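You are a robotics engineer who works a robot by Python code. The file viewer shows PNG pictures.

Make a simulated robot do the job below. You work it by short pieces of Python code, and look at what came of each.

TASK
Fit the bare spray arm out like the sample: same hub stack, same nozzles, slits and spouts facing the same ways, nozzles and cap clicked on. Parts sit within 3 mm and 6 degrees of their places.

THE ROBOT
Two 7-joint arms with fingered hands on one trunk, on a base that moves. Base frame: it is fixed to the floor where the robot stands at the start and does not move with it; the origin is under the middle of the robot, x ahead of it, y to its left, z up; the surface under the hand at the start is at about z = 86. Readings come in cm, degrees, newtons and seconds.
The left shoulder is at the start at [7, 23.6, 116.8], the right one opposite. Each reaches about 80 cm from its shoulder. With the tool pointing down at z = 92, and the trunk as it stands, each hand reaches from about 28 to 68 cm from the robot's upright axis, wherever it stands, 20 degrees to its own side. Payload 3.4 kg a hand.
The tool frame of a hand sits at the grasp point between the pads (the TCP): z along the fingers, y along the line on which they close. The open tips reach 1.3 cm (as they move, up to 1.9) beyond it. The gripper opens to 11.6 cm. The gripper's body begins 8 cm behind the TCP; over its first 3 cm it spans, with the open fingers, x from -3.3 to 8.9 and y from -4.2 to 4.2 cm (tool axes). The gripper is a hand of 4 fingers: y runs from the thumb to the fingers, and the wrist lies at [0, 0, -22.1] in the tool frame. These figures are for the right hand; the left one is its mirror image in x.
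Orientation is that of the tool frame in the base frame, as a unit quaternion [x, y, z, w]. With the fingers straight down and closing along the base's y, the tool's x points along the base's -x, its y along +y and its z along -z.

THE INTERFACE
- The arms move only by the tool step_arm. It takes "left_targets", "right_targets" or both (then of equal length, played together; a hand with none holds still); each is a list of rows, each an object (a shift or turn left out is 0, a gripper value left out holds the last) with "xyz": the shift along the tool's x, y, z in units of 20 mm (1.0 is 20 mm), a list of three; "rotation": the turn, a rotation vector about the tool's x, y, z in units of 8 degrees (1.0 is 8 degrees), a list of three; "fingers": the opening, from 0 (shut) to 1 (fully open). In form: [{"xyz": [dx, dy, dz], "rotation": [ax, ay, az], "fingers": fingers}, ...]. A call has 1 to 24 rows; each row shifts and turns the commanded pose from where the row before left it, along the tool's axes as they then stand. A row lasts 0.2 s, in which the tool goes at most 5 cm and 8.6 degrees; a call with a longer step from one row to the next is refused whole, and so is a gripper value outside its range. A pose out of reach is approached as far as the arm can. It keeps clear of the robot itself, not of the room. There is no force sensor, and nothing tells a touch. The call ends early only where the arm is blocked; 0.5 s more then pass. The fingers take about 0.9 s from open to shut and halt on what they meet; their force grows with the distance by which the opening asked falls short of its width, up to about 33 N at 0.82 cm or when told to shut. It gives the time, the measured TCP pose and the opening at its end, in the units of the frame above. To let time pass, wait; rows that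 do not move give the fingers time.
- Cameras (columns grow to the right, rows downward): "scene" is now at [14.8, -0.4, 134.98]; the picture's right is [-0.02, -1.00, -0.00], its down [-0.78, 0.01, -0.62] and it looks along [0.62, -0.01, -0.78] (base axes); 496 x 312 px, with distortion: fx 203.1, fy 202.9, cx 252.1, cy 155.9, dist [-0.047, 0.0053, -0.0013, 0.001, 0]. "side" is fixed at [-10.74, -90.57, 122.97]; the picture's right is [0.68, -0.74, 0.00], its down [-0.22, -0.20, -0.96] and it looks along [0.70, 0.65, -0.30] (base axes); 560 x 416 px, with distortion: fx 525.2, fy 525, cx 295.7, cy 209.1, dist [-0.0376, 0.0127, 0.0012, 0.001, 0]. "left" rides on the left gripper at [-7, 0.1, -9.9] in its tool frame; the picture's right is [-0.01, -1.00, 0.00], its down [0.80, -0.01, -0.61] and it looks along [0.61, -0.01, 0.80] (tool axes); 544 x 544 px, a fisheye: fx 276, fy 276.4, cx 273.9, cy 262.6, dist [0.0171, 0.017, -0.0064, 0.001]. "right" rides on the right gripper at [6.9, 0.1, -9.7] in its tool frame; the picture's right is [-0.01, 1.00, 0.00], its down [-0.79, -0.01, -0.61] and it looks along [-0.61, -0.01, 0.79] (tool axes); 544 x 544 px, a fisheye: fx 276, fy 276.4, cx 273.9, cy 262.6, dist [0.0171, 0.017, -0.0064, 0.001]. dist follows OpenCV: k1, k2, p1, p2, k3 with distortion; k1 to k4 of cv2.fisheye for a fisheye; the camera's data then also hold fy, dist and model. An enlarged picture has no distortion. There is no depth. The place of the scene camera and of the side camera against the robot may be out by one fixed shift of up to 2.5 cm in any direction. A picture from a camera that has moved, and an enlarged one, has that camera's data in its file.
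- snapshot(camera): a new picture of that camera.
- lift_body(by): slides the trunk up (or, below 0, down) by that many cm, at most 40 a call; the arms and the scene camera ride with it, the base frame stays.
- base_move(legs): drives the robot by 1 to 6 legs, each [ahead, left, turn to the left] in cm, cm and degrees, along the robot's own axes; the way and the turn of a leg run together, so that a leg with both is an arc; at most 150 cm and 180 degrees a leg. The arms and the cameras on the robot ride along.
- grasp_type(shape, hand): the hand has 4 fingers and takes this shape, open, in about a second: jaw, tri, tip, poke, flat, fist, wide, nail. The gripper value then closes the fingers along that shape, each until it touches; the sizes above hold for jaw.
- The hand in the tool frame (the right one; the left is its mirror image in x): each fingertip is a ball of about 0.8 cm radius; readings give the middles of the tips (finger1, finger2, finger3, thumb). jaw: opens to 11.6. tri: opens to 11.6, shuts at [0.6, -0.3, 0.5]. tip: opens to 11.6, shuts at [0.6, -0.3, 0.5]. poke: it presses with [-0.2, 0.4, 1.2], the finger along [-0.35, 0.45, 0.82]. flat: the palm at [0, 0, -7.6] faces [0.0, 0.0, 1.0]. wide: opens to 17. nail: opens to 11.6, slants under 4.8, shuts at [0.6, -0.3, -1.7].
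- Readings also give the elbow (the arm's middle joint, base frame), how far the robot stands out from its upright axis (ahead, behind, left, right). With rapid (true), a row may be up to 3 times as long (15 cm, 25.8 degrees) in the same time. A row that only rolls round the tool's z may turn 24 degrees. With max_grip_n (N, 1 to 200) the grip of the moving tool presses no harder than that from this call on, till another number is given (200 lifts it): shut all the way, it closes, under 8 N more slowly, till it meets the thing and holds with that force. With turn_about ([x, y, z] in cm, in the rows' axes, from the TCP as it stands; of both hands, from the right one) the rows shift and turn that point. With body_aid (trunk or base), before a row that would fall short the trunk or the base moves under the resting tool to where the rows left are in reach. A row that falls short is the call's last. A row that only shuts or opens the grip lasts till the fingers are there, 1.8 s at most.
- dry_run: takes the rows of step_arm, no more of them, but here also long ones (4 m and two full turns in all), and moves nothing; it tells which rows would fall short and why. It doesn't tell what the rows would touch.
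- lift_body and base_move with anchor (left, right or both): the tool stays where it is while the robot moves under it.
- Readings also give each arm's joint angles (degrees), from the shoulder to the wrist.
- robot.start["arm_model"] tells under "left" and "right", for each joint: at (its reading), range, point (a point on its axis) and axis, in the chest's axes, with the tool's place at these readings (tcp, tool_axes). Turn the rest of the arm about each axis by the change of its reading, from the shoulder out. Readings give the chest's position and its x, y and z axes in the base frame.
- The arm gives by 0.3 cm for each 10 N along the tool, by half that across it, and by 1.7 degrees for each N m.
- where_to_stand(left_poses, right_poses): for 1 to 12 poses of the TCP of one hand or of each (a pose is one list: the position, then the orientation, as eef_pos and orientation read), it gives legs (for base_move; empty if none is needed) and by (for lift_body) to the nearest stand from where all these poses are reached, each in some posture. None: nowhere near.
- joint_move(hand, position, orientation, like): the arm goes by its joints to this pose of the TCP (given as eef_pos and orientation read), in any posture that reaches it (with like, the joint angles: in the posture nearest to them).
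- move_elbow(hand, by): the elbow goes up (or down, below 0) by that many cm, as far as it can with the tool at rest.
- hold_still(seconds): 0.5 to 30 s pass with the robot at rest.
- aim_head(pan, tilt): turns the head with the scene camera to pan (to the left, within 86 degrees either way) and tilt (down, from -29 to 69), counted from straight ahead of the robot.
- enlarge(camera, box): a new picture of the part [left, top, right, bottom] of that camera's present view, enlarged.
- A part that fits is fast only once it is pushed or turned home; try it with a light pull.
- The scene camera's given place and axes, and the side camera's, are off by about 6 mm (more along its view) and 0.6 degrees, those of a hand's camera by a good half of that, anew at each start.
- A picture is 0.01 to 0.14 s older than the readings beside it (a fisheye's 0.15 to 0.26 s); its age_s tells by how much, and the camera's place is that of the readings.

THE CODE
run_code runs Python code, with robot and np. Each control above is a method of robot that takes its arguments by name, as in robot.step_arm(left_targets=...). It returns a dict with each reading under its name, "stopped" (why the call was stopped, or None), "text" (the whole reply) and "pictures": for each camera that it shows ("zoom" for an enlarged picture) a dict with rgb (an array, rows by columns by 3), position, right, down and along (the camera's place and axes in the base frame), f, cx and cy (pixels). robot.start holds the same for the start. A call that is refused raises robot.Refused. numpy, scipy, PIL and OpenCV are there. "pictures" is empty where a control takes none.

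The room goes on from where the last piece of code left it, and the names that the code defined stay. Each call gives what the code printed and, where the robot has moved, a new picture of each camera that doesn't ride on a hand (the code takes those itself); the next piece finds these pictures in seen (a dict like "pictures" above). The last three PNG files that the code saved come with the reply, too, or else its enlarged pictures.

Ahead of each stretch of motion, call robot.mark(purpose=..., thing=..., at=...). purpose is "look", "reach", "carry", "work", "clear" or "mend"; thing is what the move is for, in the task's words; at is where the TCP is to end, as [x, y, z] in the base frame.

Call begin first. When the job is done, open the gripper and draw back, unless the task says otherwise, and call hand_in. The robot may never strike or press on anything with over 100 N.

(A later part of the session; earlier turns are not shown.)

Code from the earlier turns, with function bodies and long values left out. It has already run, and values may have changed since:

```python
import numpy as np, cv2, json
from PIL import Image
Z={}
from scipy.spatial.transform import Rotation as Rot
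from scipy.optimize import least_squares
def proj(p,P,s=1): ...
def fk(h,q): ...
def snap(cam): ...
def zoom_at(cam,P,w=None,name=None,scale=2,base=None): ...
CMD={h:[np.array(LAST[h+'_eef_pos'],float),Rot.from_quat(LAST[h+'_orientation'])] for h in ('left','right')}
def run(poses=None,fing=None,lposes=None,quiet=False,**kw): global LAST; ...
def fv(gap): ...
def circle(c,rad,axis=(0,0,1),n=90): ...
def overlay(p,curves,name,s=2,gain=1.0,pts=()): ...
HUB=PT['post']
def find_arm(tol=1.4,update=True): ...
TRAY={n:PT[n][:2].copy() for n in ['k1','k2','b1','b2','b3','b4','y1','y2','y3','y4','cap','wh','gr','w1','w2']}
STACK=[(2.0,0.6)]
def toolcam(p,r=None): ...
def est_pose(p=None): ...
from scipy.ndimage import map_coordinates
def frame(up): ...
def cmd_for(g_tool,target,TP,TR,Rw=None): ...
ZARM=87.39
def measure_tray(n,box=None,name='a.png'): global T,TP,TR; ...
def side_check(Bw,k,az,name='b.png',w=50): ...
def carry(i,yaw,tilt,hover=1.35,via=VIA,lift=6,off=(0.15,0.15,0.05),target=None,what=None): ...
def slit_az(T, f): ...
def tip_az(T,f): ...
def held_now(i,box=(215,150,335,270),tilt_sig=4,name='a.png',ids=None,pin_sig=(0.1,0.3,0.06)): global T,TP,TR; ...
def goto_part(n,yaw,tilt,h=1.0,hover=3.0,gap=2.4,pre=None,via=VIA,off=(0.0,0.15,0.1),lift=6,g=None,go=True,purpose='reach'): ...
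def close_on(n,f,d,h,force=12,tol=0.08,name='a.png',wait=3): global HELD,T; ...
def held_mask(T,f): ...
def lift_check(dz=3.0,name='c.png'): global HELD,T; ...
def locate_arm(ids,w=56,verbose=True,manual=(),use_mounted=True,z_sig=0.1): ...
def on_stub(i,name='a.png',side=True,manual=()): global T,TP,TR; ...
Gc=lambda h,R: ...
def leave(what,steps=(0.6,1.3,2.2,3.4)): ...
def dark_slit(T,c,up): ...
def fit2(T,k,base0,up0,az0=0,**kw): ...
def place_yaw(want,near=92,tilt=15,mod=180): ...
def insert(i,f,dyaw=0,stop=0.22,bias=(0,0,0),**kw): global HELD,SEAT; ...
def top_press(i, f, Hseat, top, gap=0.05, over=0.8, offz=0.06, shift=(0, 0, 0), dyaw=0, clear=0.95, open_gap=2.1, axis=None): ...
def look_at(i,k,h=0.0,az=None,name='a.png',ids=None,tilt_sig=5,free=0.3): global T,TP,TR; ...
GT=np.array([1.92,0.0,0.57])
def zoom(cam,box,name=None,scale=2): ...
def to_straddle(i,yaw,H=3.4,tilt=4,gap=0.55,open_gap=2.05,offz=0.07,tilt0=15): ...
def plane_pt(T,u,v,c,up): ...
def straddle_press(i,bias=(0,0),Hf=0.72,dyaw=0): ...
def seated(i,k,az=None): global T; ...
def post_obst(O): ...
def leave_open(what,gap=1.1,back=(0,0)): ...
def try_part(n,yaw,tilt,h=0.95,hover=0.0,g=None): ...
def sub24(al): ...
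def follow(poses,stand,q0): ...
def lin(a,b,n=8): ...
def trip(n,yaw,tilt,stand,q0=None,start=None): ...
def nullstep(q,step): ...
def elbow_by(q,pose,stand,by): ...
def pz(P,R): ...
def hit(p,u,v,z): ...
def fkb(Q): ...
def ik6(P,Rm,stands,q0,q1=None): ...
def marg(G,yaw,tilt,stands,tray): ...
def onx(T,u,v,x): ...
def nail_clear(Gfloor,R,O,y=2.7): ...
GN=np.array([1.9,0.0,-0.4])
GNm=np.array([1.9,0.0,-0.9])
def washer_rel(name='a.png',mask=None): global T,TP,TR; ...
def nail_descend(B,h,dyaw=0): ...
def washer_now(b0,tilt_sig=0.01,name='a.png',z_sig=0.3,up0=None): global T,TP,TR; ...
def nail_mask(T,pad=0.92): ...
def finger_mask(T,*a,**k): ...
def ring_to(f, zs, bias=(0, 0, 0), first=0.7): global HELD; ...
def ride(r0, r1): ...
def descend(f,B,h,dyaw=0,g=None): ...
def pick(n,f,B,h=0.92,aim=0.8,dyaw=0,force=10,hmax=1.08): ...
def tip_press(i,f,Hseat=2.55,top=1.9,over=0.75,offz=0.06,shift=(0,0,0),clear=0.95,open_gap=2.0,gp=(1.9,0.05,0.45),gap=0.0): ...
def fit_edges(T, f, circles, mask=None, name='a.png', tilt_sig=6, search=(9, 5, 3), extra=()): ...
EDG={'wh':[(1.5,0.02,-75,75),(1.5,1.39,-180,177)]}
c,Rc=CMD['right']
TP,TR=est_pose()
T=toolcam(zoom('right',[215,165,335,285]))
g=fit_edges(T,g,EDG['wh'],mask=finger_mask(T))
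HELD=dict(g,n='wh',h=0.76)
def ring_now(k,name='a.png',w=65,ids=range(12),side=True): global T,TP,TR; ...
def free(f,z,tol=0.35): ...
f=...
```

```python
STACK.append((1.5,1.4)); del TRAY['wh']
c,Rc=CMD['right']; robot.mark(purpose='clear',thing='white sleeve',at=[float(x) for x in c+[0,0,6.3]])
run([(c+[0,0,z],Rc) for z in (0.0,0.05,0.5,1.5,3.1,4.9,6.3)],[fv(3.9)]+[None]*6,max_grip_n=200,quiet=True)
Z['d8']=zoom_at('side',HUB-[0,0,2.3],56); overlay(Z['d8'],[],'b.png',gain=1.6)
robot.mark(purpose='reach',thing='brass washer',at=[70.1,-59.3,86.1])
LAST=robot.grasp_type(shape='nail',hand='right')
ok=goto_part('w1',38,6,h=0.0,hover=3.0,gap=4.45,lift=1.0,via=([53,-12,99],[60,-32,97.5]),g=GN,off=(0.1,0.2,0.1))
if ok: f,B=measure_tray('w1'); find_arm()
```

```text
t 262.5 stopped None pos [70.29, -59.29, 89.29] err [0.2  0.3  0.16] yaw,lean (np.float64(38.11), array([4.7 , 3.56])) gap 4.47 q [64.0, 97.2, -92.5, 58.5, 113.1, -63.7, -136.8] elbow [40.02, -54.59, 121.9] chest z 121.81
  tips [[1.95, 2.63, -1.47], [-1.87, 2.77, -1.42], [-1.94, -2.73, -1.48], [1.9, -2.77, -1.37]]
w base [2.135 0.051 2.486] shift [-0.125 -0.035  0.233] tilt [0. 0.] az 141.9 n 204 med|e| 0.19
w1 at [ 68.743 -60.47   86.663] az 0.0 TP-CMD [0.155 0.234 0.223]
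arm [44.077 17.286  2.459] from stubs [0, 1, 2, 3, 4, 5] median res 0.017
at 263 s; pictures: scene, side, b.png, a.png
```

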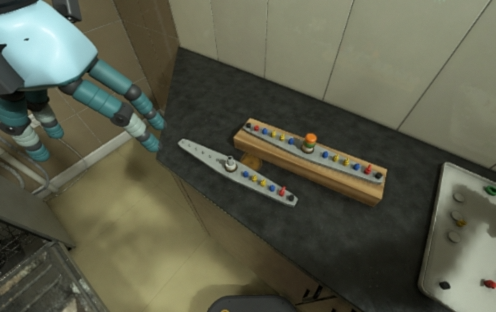

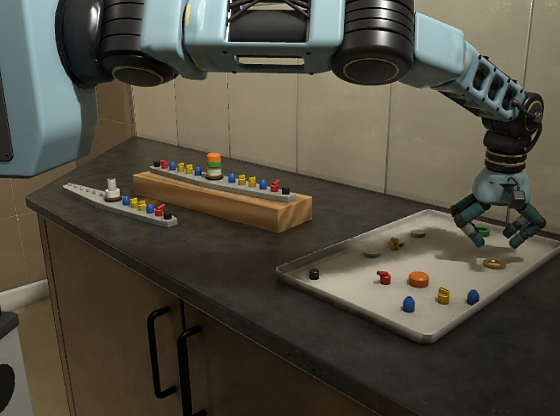

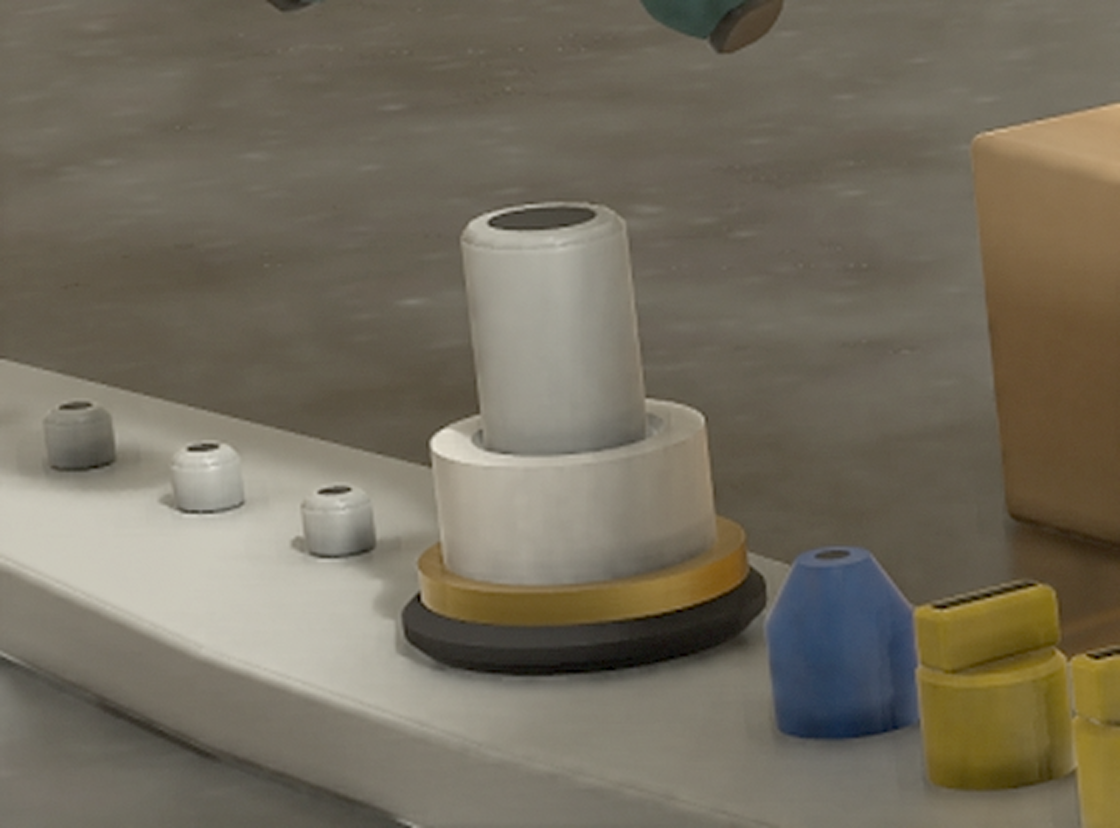

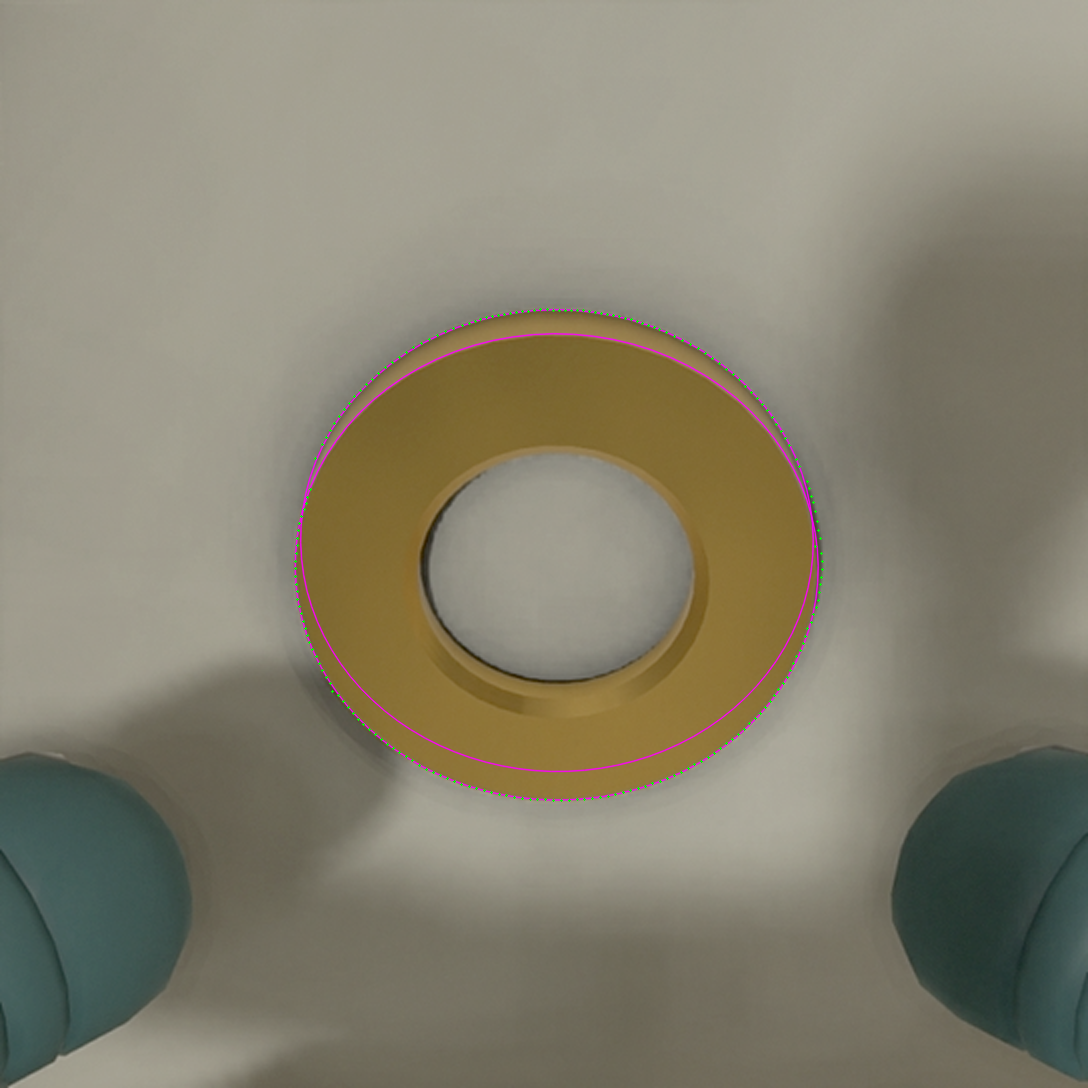

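```python
nail_descend(B-[0,0,0.1],0.35)
f,d=washer_now(GN+[0.04,0,0.45],name='c.png')
if f['err']<0.6 and np.abs(d[:2]).max()<0.3 and 0.05<d[2]<0.85:
    c,Rc=CMD['right']; dv=TR.apply(frame(f['up'])@[-d[0],-d[1]+0.03,0]); dz=d[2]+0.17
    run([(c+dv*0.8-[0,0,0.45*dz],Rc),(c+dv-[0,0,0.82*dz],Rc),(c+dv-[0,0,dz],Rc)],quiet=True)
    f,d=washer_now(GN+[0.04,0,-0.1],name='c.png'); c,Rc=CMD['right']
    if -0.3<d[2]<-0.03 and np.abs(d[:2]).max()<0.18:
        run([(c,Rc)]*3,[0.0,None,None],max_grip_n=5)
        f,d=washer_now(f['b'],tilt_sig=2)
Z['s']=zoom_at('side',B+[0,0,1],60); overlay(Z['s'],[],'b.png',gain=1.6)
```

```text
t 263.7 stopped None pos [70.32, -59.18, 86.58] err [0.17 0.3  0.09] yaw,lean (np.float64(38.1), array([4.67, 3.67])) gap 4.47 q [61.9, 94.0, -95.8, 55.3, 117.5, -59.9, -139.0] elbow [40.95, -53.97, 120.87] chest z 121.81
  tips [[1.95, 2.63, -1.47], [-1.87, 2.77, -1.42], [-1.94, -2.73, -1.48], [1.9, -2.77, -1.37]]
w base [ 2.066 -0.116  0.129] shift [ 0.117  0.116 -0.092] tilt [0. 0.] az 0.0 n 195 med|e| 0.22
nails rel. washer base [-0.058 -0.117  0.541] world [ 68.798 -60.525  86.237] lean [-0. -0.]
w base [ 1.936  0.016 -0.599] shift [ 0.006 -0.016  0.099] tilt [-0.  0.] az -0.0 n 201 med|e| 0.25
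nails rel. washer base [-0.006  0.015 -0.197] world [ 68.817 -60.631  86.475] lean [-0. -0.]
t 266.2 stopped None pos [70.37, -59.37, 85.88] err [0.18 0.26 0.1 ] yaw,lean (np.float64(38.1), array([4.56, 3.63])) gap 2.38 q [61.2, 92.8, -96.7, 53.7, 119.1, -59.1, -140.1] elbow [41.45, -53.93, 120.68] chest z 121.81
  tips [[1.91, 1.99, -1.84], [-1.92, 1.72, -1.71], [-1.89, -1.7, -1.76], [1.92, -2.22, -1.76]]
w base [ 1.879 -0.006 -0.648] shift [-0.052  0.022  0.055] tilt [-0.234  0.703] az 0.0 n 149 med|e| 0.15
nails rel. washer base [ 0.044 -0.007 -0.251] world [ 68.841 -60.623  86.361] lean [-0.41  -0.617]
at 266 s; pictures: scene, side, c.png, a.png, b.png
```

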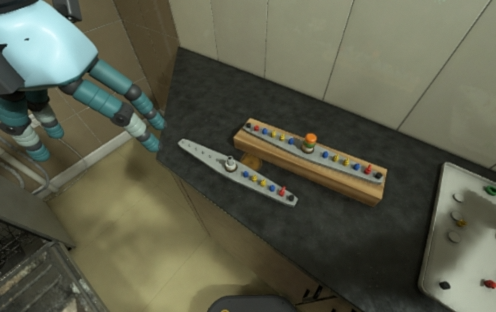

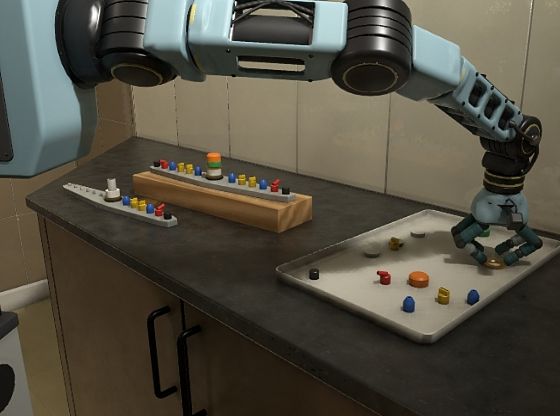

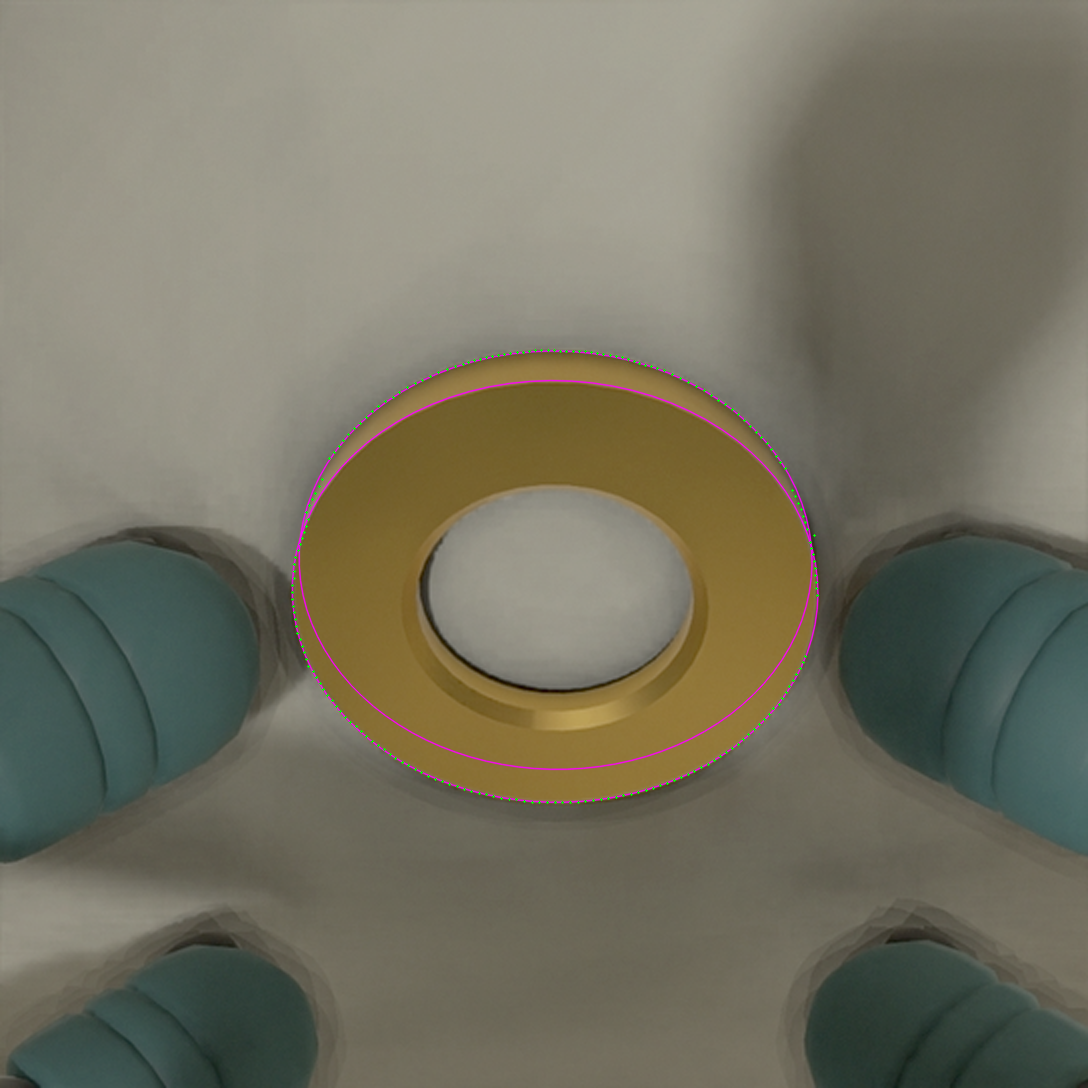

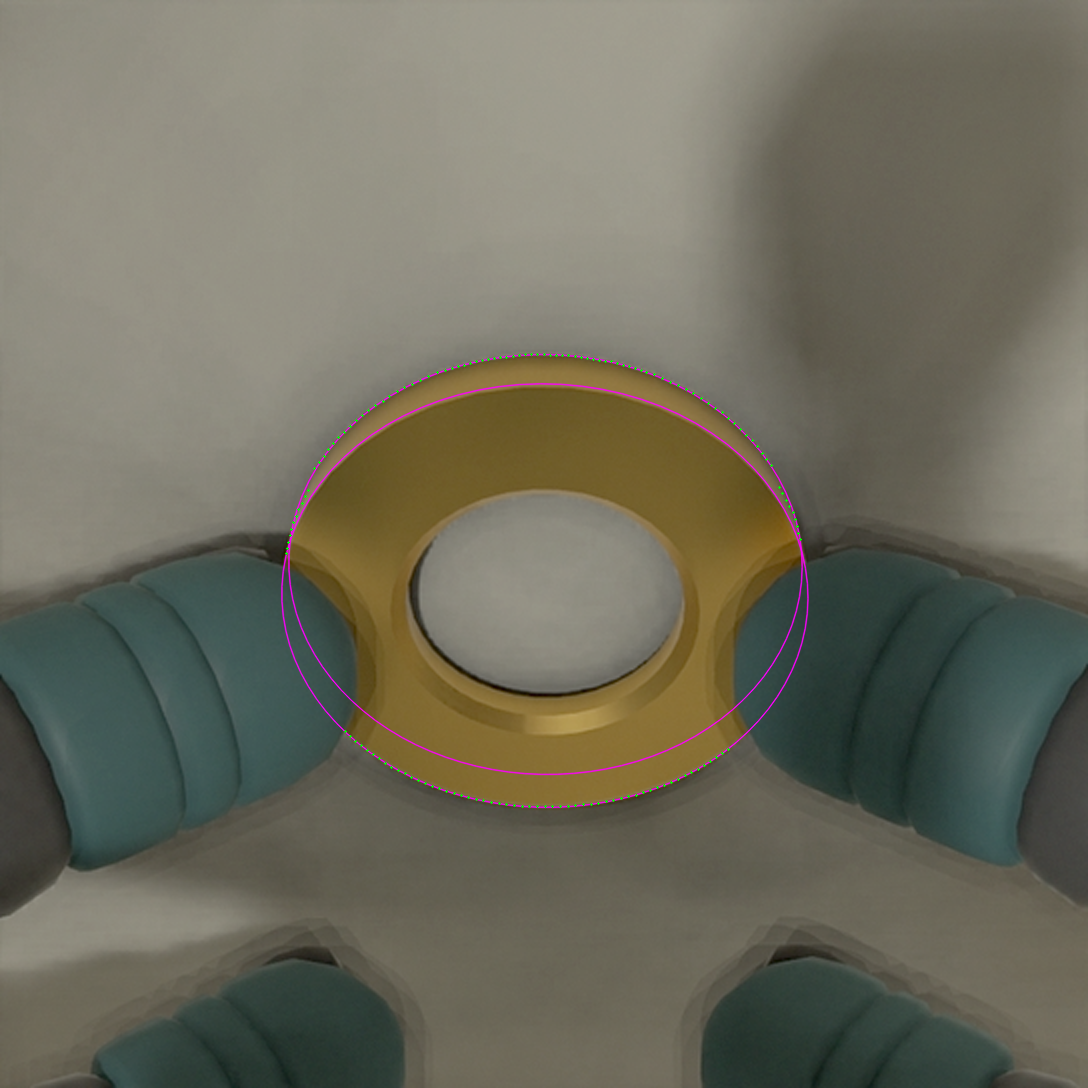

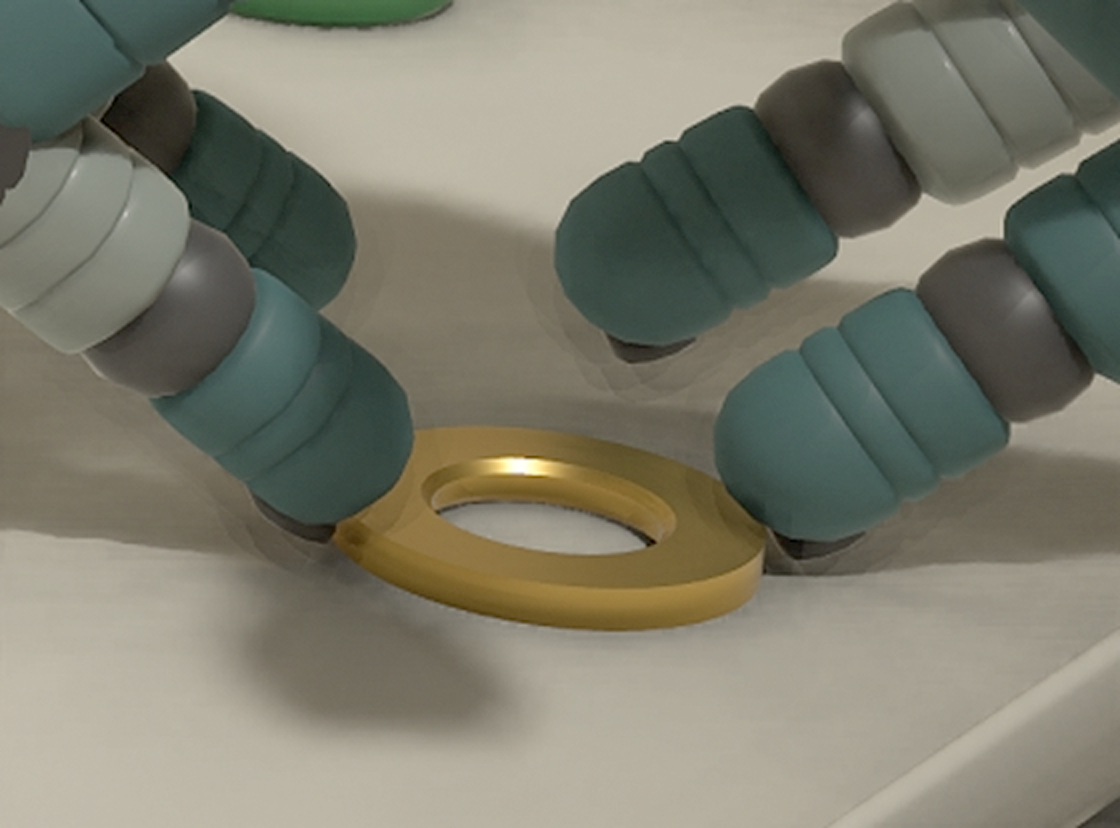

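```python
c,Rc=CMD['right']
robot.mark(purpose='carry',thing='brass washer',at=[float(x) for x in c+[0,0,3]])
run([(c+[0,0,z],Rc) for z in (0,0,0.2,0.7,1.5,2.3,3.0)])
g,d=washer_now(f['b'],tilt_sig=5,name='c.png')
if g['err']<0.5 and np.linalg.norm(g['b']-f['b'])<0.2 and np.abs(np.degrees(TR.apply(g['up'])[:2])).max()<4:
    HELD=dict(g,n='w1',h=0.2)
    if carry(None,25,6,hover=0.8,lift=3.5,via=([55,-22,98],),off=(0.08,0.2,0.0),target=HUB,what='brass washer onto the hub post'):
        f=ring_now('w')
```

```text
t 268.2 stopped None pos [70.46, -59.32, 88.96] err [0.27 0.31 0.18] yaw,lean (np.float64(38.1), array([4.56, 3.63])) gap 0.01 q [63.0, 96.5, -92.3, 57.5, 113.9, -63.3, -137.4] elbow [40.5, -54.56, 121.89] chest z 121.81
  tips [[1.89, 0.67, -1.69], [-1.89, 0.64, -1.54], [-1.9, -0.71, -1.57], [1.86, -0.82, -1.65]]
w base [ 1.965  0.003 -0.889] shift [ 0.11  -0.009  0.23 ] tilt [-0.247  5.29 ] az -0.0 n 100 med|e| 0.73
nails rel. washer base [-0.065  0.003 -0.488] world [ 68.815 -60.641  89.623] lean [-4.009 -3.449]
at 268 s; pictures: scene, side, c.png
```

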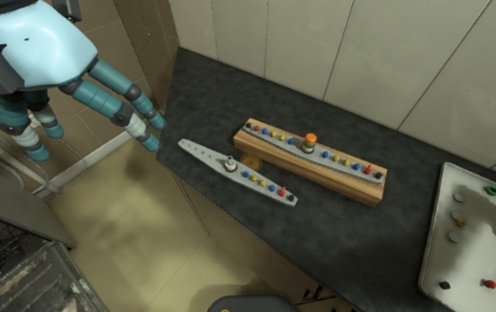

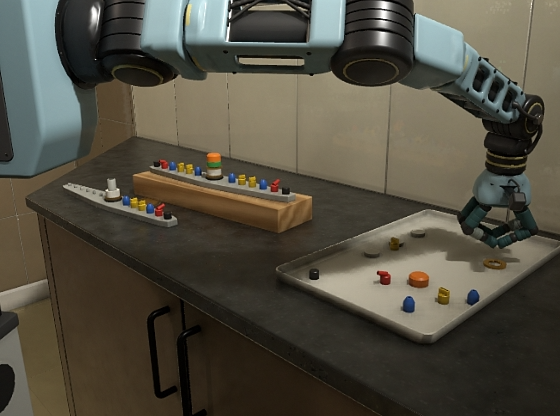

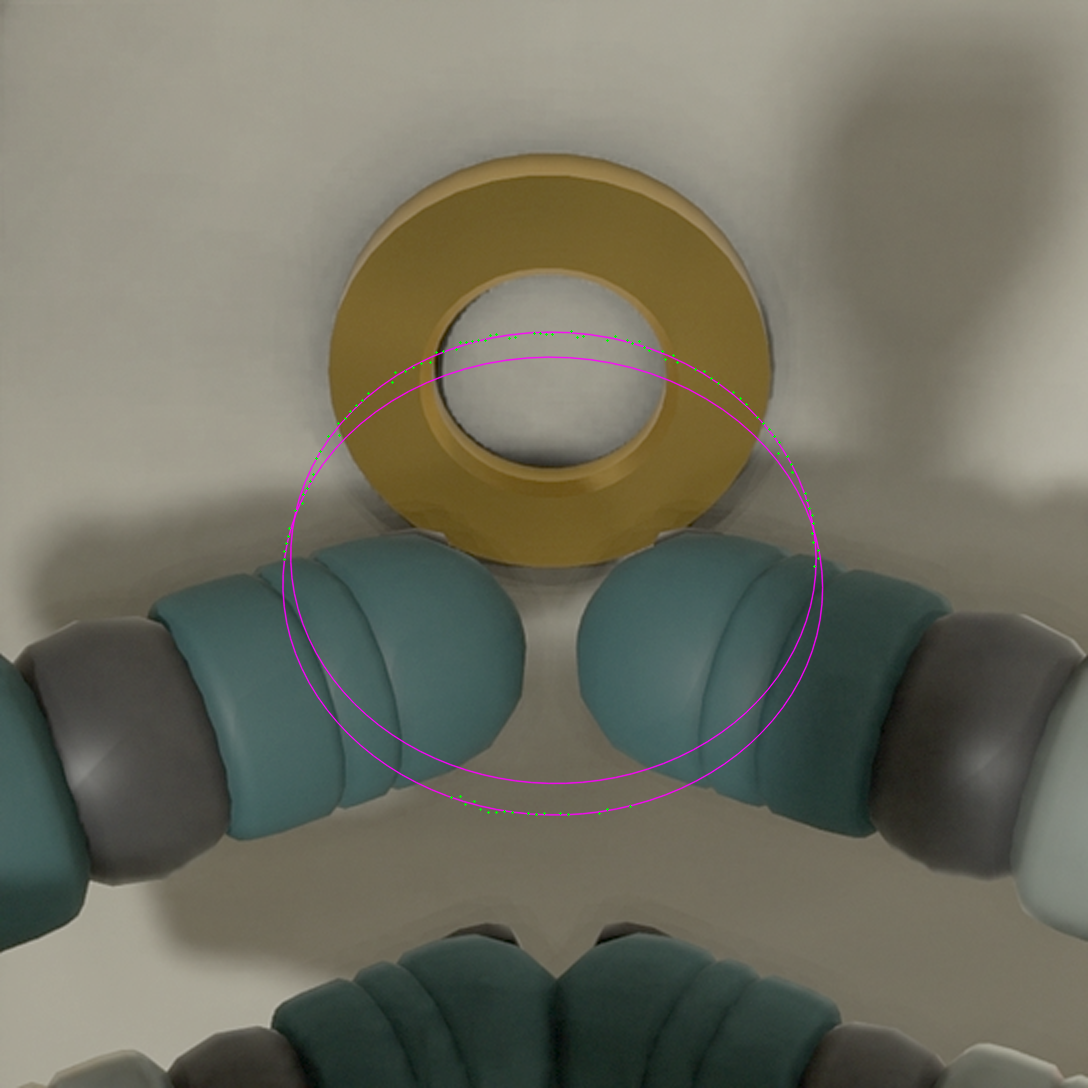

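```python
robot.mark(purpose='mend',thing='brass washer, gripped anew',at=[float(x) for x in CMD['right'][0]-[0,0,2.9]])
T=toolcam(zoom('right',[200,110,350,260])); TP,TR=est_pose(); up=TR.inv().apply([0,0,1])
f=fit2(T,'w',TR.inv().apply(np.array([68.82,-60.62,86.45])-TP),up,0,pos_sig=(1,1,0.2),mask=nail_mask(T),name='c.png'); B=TP+TR.apply(f['b']); print(B)
c,Rc=CMD['right']; p1,_=cmd_for(GNm,B+[0,0,0.3+0.5],TP,TR); print(p1-c)
run([(c+(p1-c)*s,Rc) for s in (0.0,0.05,0.2,0.5,0.78,0.94,1.0,1.0)],[fv(4.5)]+[None]*7,max_grip_n=200)
f,d=washer_now(GN+[0.04,0,0.3])
```

```text
w base [ 2.187 -0.037  2.174] shift [-0.077  0.053  0.103] tilt [-0. -0.] az -0.0 n 144 med|e| 0.32
[ 68.913 -60.614  86.553]
[ 0.046 -0.01  -2.287]
t 270.6 stopped None pos [70.39, -59.34, 86.63] err [0.15 0.3  0.14] yaw,lean (np.float64(38.1), array([4.56, 3.63])) gap 4.61 q [61.1, 93.8, -95.1, 54.6, 117.8, -60.1, -139.5] elbow [41.2, -53.93, 121.12] chest z 121.81
  tips [[1.96, 2.76, -1.43], [-2.0, 2.84, -1.32], [-1.9, -2.75, -1.4], [1.95, -2.67, -1.36]]
w base [ 2.038 -0.012  0.131] shift [ 0.074  0.012 -0.24 ] tilt [0. 0.] az -0.0 n 196 med|e| 0.2
nails rel. washer base [-0.032 -0.013  0.54 ] world [ 68.8   -60.619  86.331] lean [-0. -0.]
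at 271 s; pictures: scene, side, c.png, a.png
```

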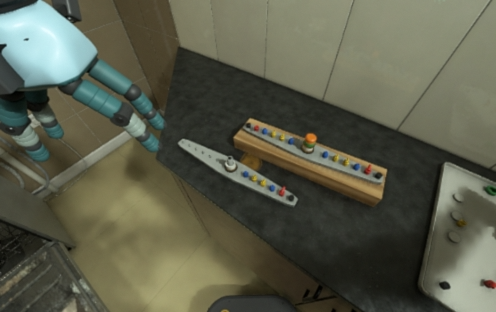

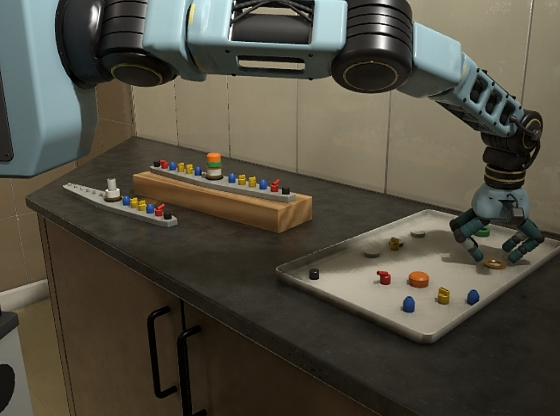

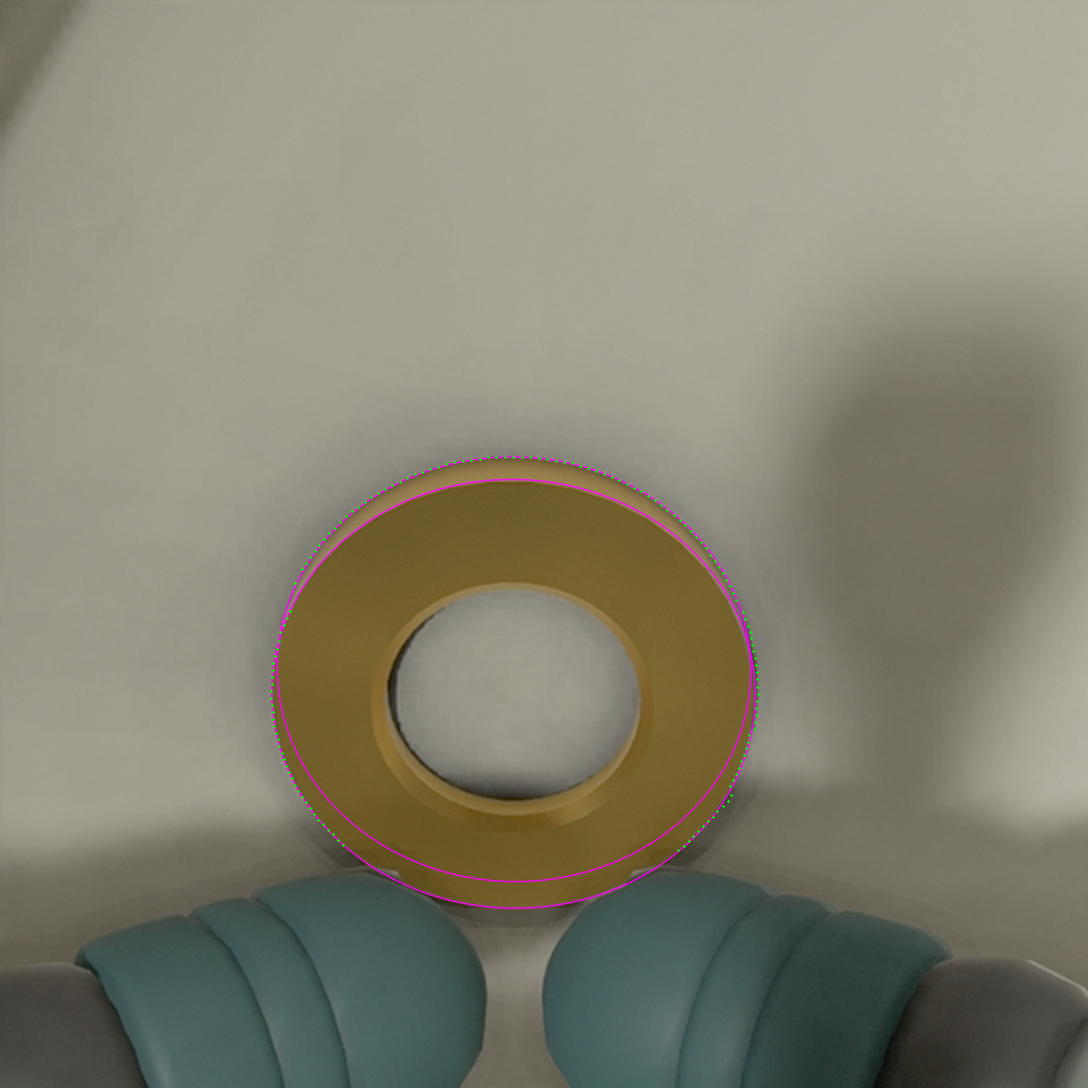

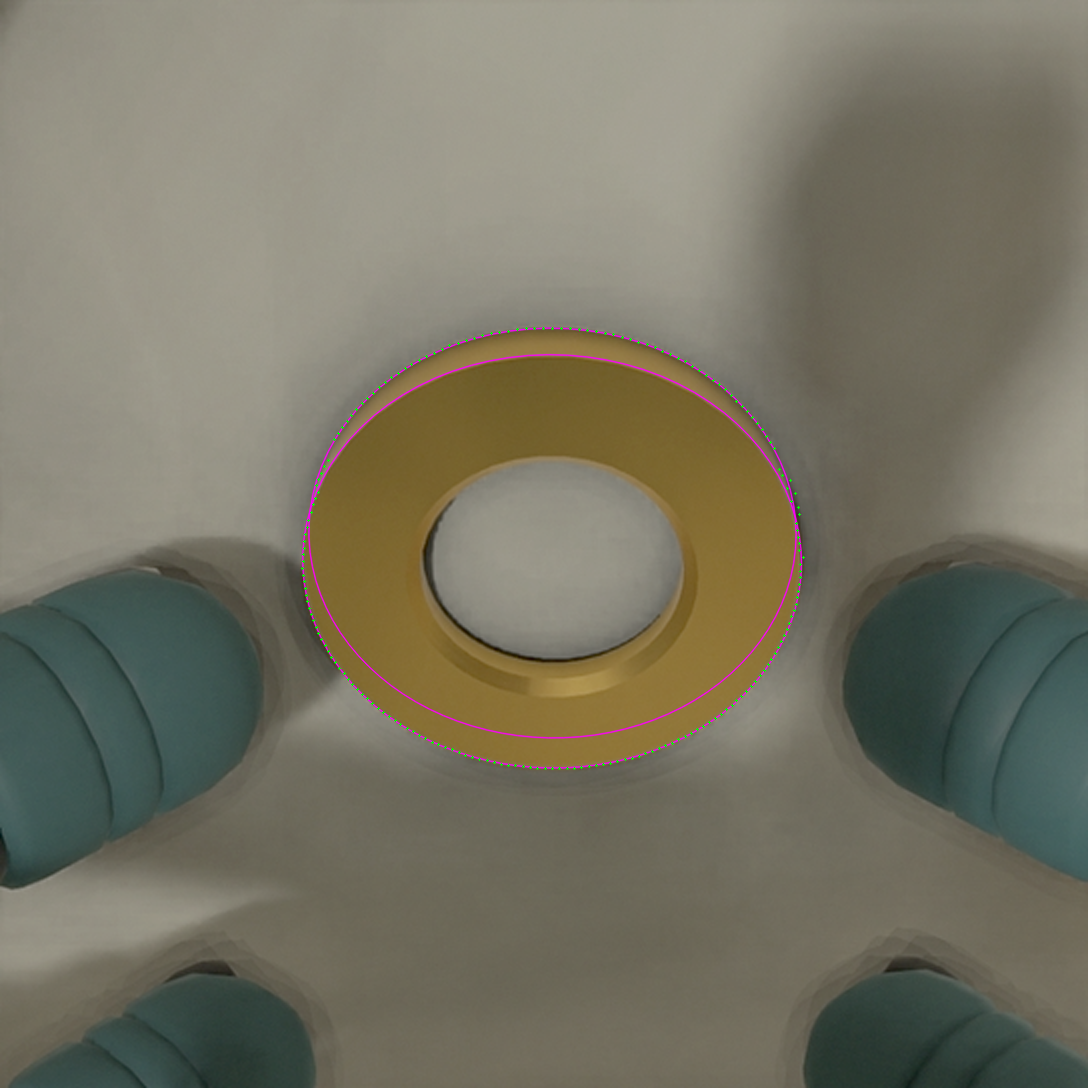

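```python
c,Rc=CMD['right']; dv=TR.apply(frame(f['up'])@[-d[0],-d[1]+0.03,0]); dz=0.61
run([(c+dv*0.8-[0,0,0.45*dz],Rc),(c+dv-[0,0,0.82*dz],Rc),(c+dv-[0,0,dz],Rc)],quiet=True)
f,d=washer_now(GN+[0.04,0,-0.1],name='c.png'); c,Rc=CMD['right']
if -0.15<d[2]<-0.04 and np.abs(d[:2]).max()<0.15:
    run([(c,Rc)]*5,[0.0,None,None,None,None],max_grip_n=5)
    f,d=washer_now(f['b'],tilt_sig=2)
Z['s']=zoom_at('side',B+[0,0,0.7],44); overlay(Z['s'],[],'b.png',gain=1.6)
```

```text
w base [ 1.96   0.056 -0.522] shift [ 0.022 -0.056  0.02 ] tilt [-0.     0.001] az 0.0 n 204 med|e| 0.24
nails rel. washer base [-0.021  0.056 -0.118] world [ 68.821 -60.582  86.424] lean [-0. -0.]
t 273.1 stopped None pos [70.42, -59.56, 86.04] err [0.18 0.14 0.16] yaw,lean (np.float64(38.1), array([4.56, 3.63])) gap 1.63 q [60.5, 92.8, -95.9, 53.5, 119.1, -59.2, -140.3] elbow [41.63, -53.8, 120.85] chest z 121.81
  tips [[1.89, 2.14, -1.7], [-1.98, 1.01, -1.7], [-1.95, -0.88, -1.72], [1.87, -2.08, -1.64]]
w base [ 1.911  0.077 -0.606] shift [-0.04  -0.021  0.088] tilt [-0.182  0.807] az -0.0 n 150 med|e| 0.13
nails rel. washer base [ 0.015  0.076 -0.206] world [ 68.821 -60.689  86.462] lean [-0.523 -0.641]
at 273 s; pictures: scene, side, c.png, a.png, b.png
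```

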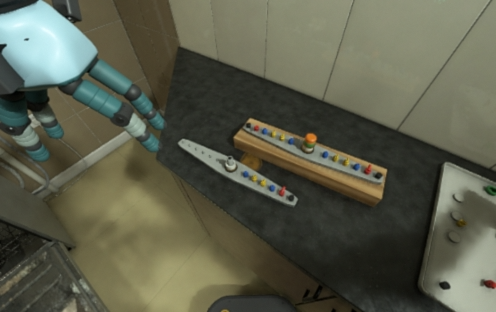

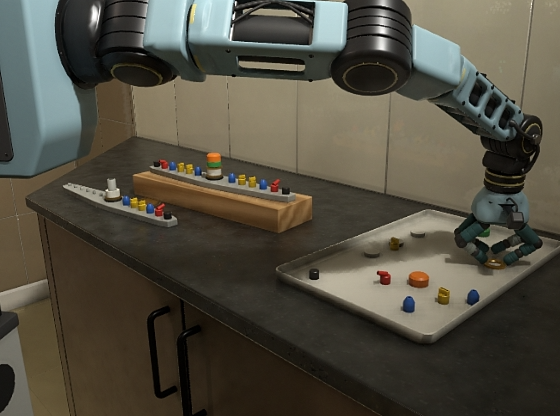

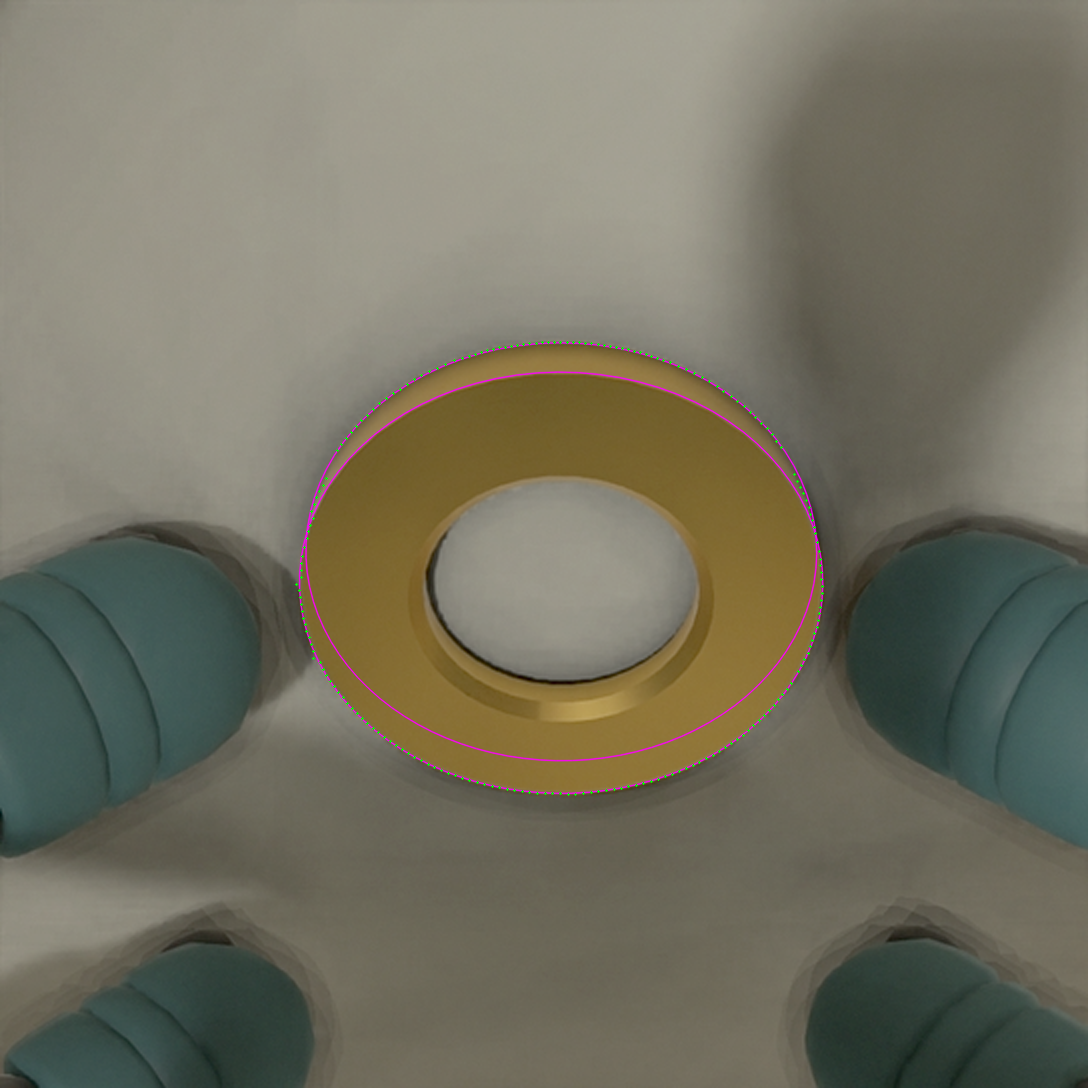

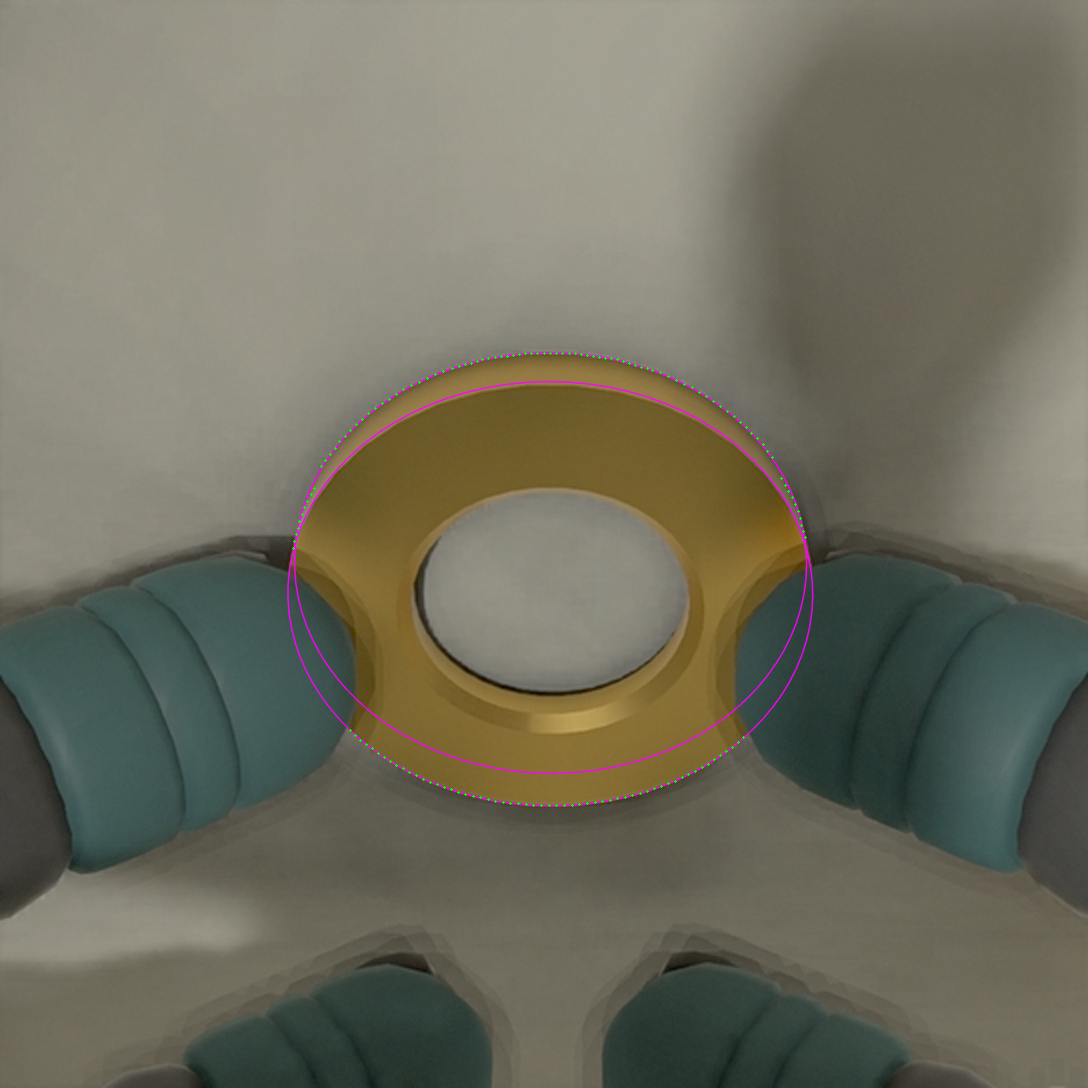

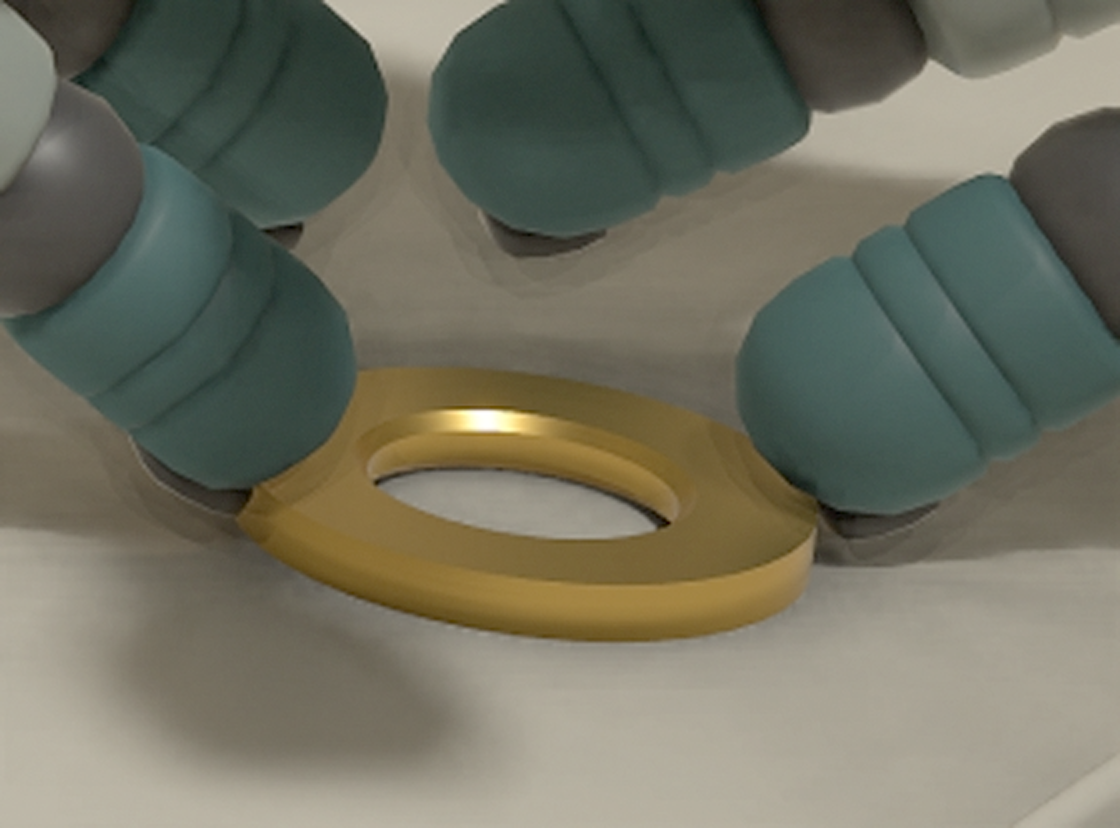

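```python
def ball_gap(T):
    m=((T['rgb'][...,1].astype(int)-T['rgb'][...,0])>4).astype(np.uint8); m=cv2.morphologyEx(m,cv2.MORPH_OPEN,np.ones((5,5),np.uint8))
    u,v=proj(T,[1.9,0,-1.72])[0]; band=m[int(v-25):int(v+25)].any(0); xs=np.where(band)[0]; l,r_=xs[xs<u].max(),xs[xs>u].min()
    return (r_-l)*np.linalg.norm(np.array([1.9,0,-1.72])-T['position'])/T['f']
print('gap between pads before',ball_gap(T))
c,Rc=CMD['right']; run([(c+[0,0,z],Rc) for z in (0.05,0.09,0.09,0.09)])
f,d=washer_now(f['b'],tilt_sig=2); print('gap between pads',ball_gap(T))
Z['s']=zoom_at('side',B+[0,0,0.7],44); overlay(Z['s'],[],'b.png',gain=1.6)
```

```text
gap between pads before 2.512789043242274
t 274.1 stopped None pos [70.47, -59.55, 86.2] err [0.23 0.15 0.23] yaw,lean (np.float64(38.1), array([4.56, 3.63])) gap 1.42 q [60.5, 93.0, -95.7, 53.6, 119.0, -59.3, -140.2] elbow [41.51, -53.52, 120.77] chest z 121.81
  tips [[1.89, 2.14, -1.7], [-1.9, 0.57, -1.82], [-1.94, -0.66, -1.84], [1.9, -1.97, -1.66]]
w base [ 1.894  0.09  -0.552] shift [-0.023 -0.013 -0.052] tilt [0.638 2.21 ] az -0.0 n 148 med|e| 0.21
nails rel. washer base [ 0.028  0.094 -0.154] world [ 68.858 -60.593  86.54 ] lean [-2.133 -0.861]
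gap between pads 2.4145764603357063
at 274 s; pictures: scene, side, a.png, b.png
```

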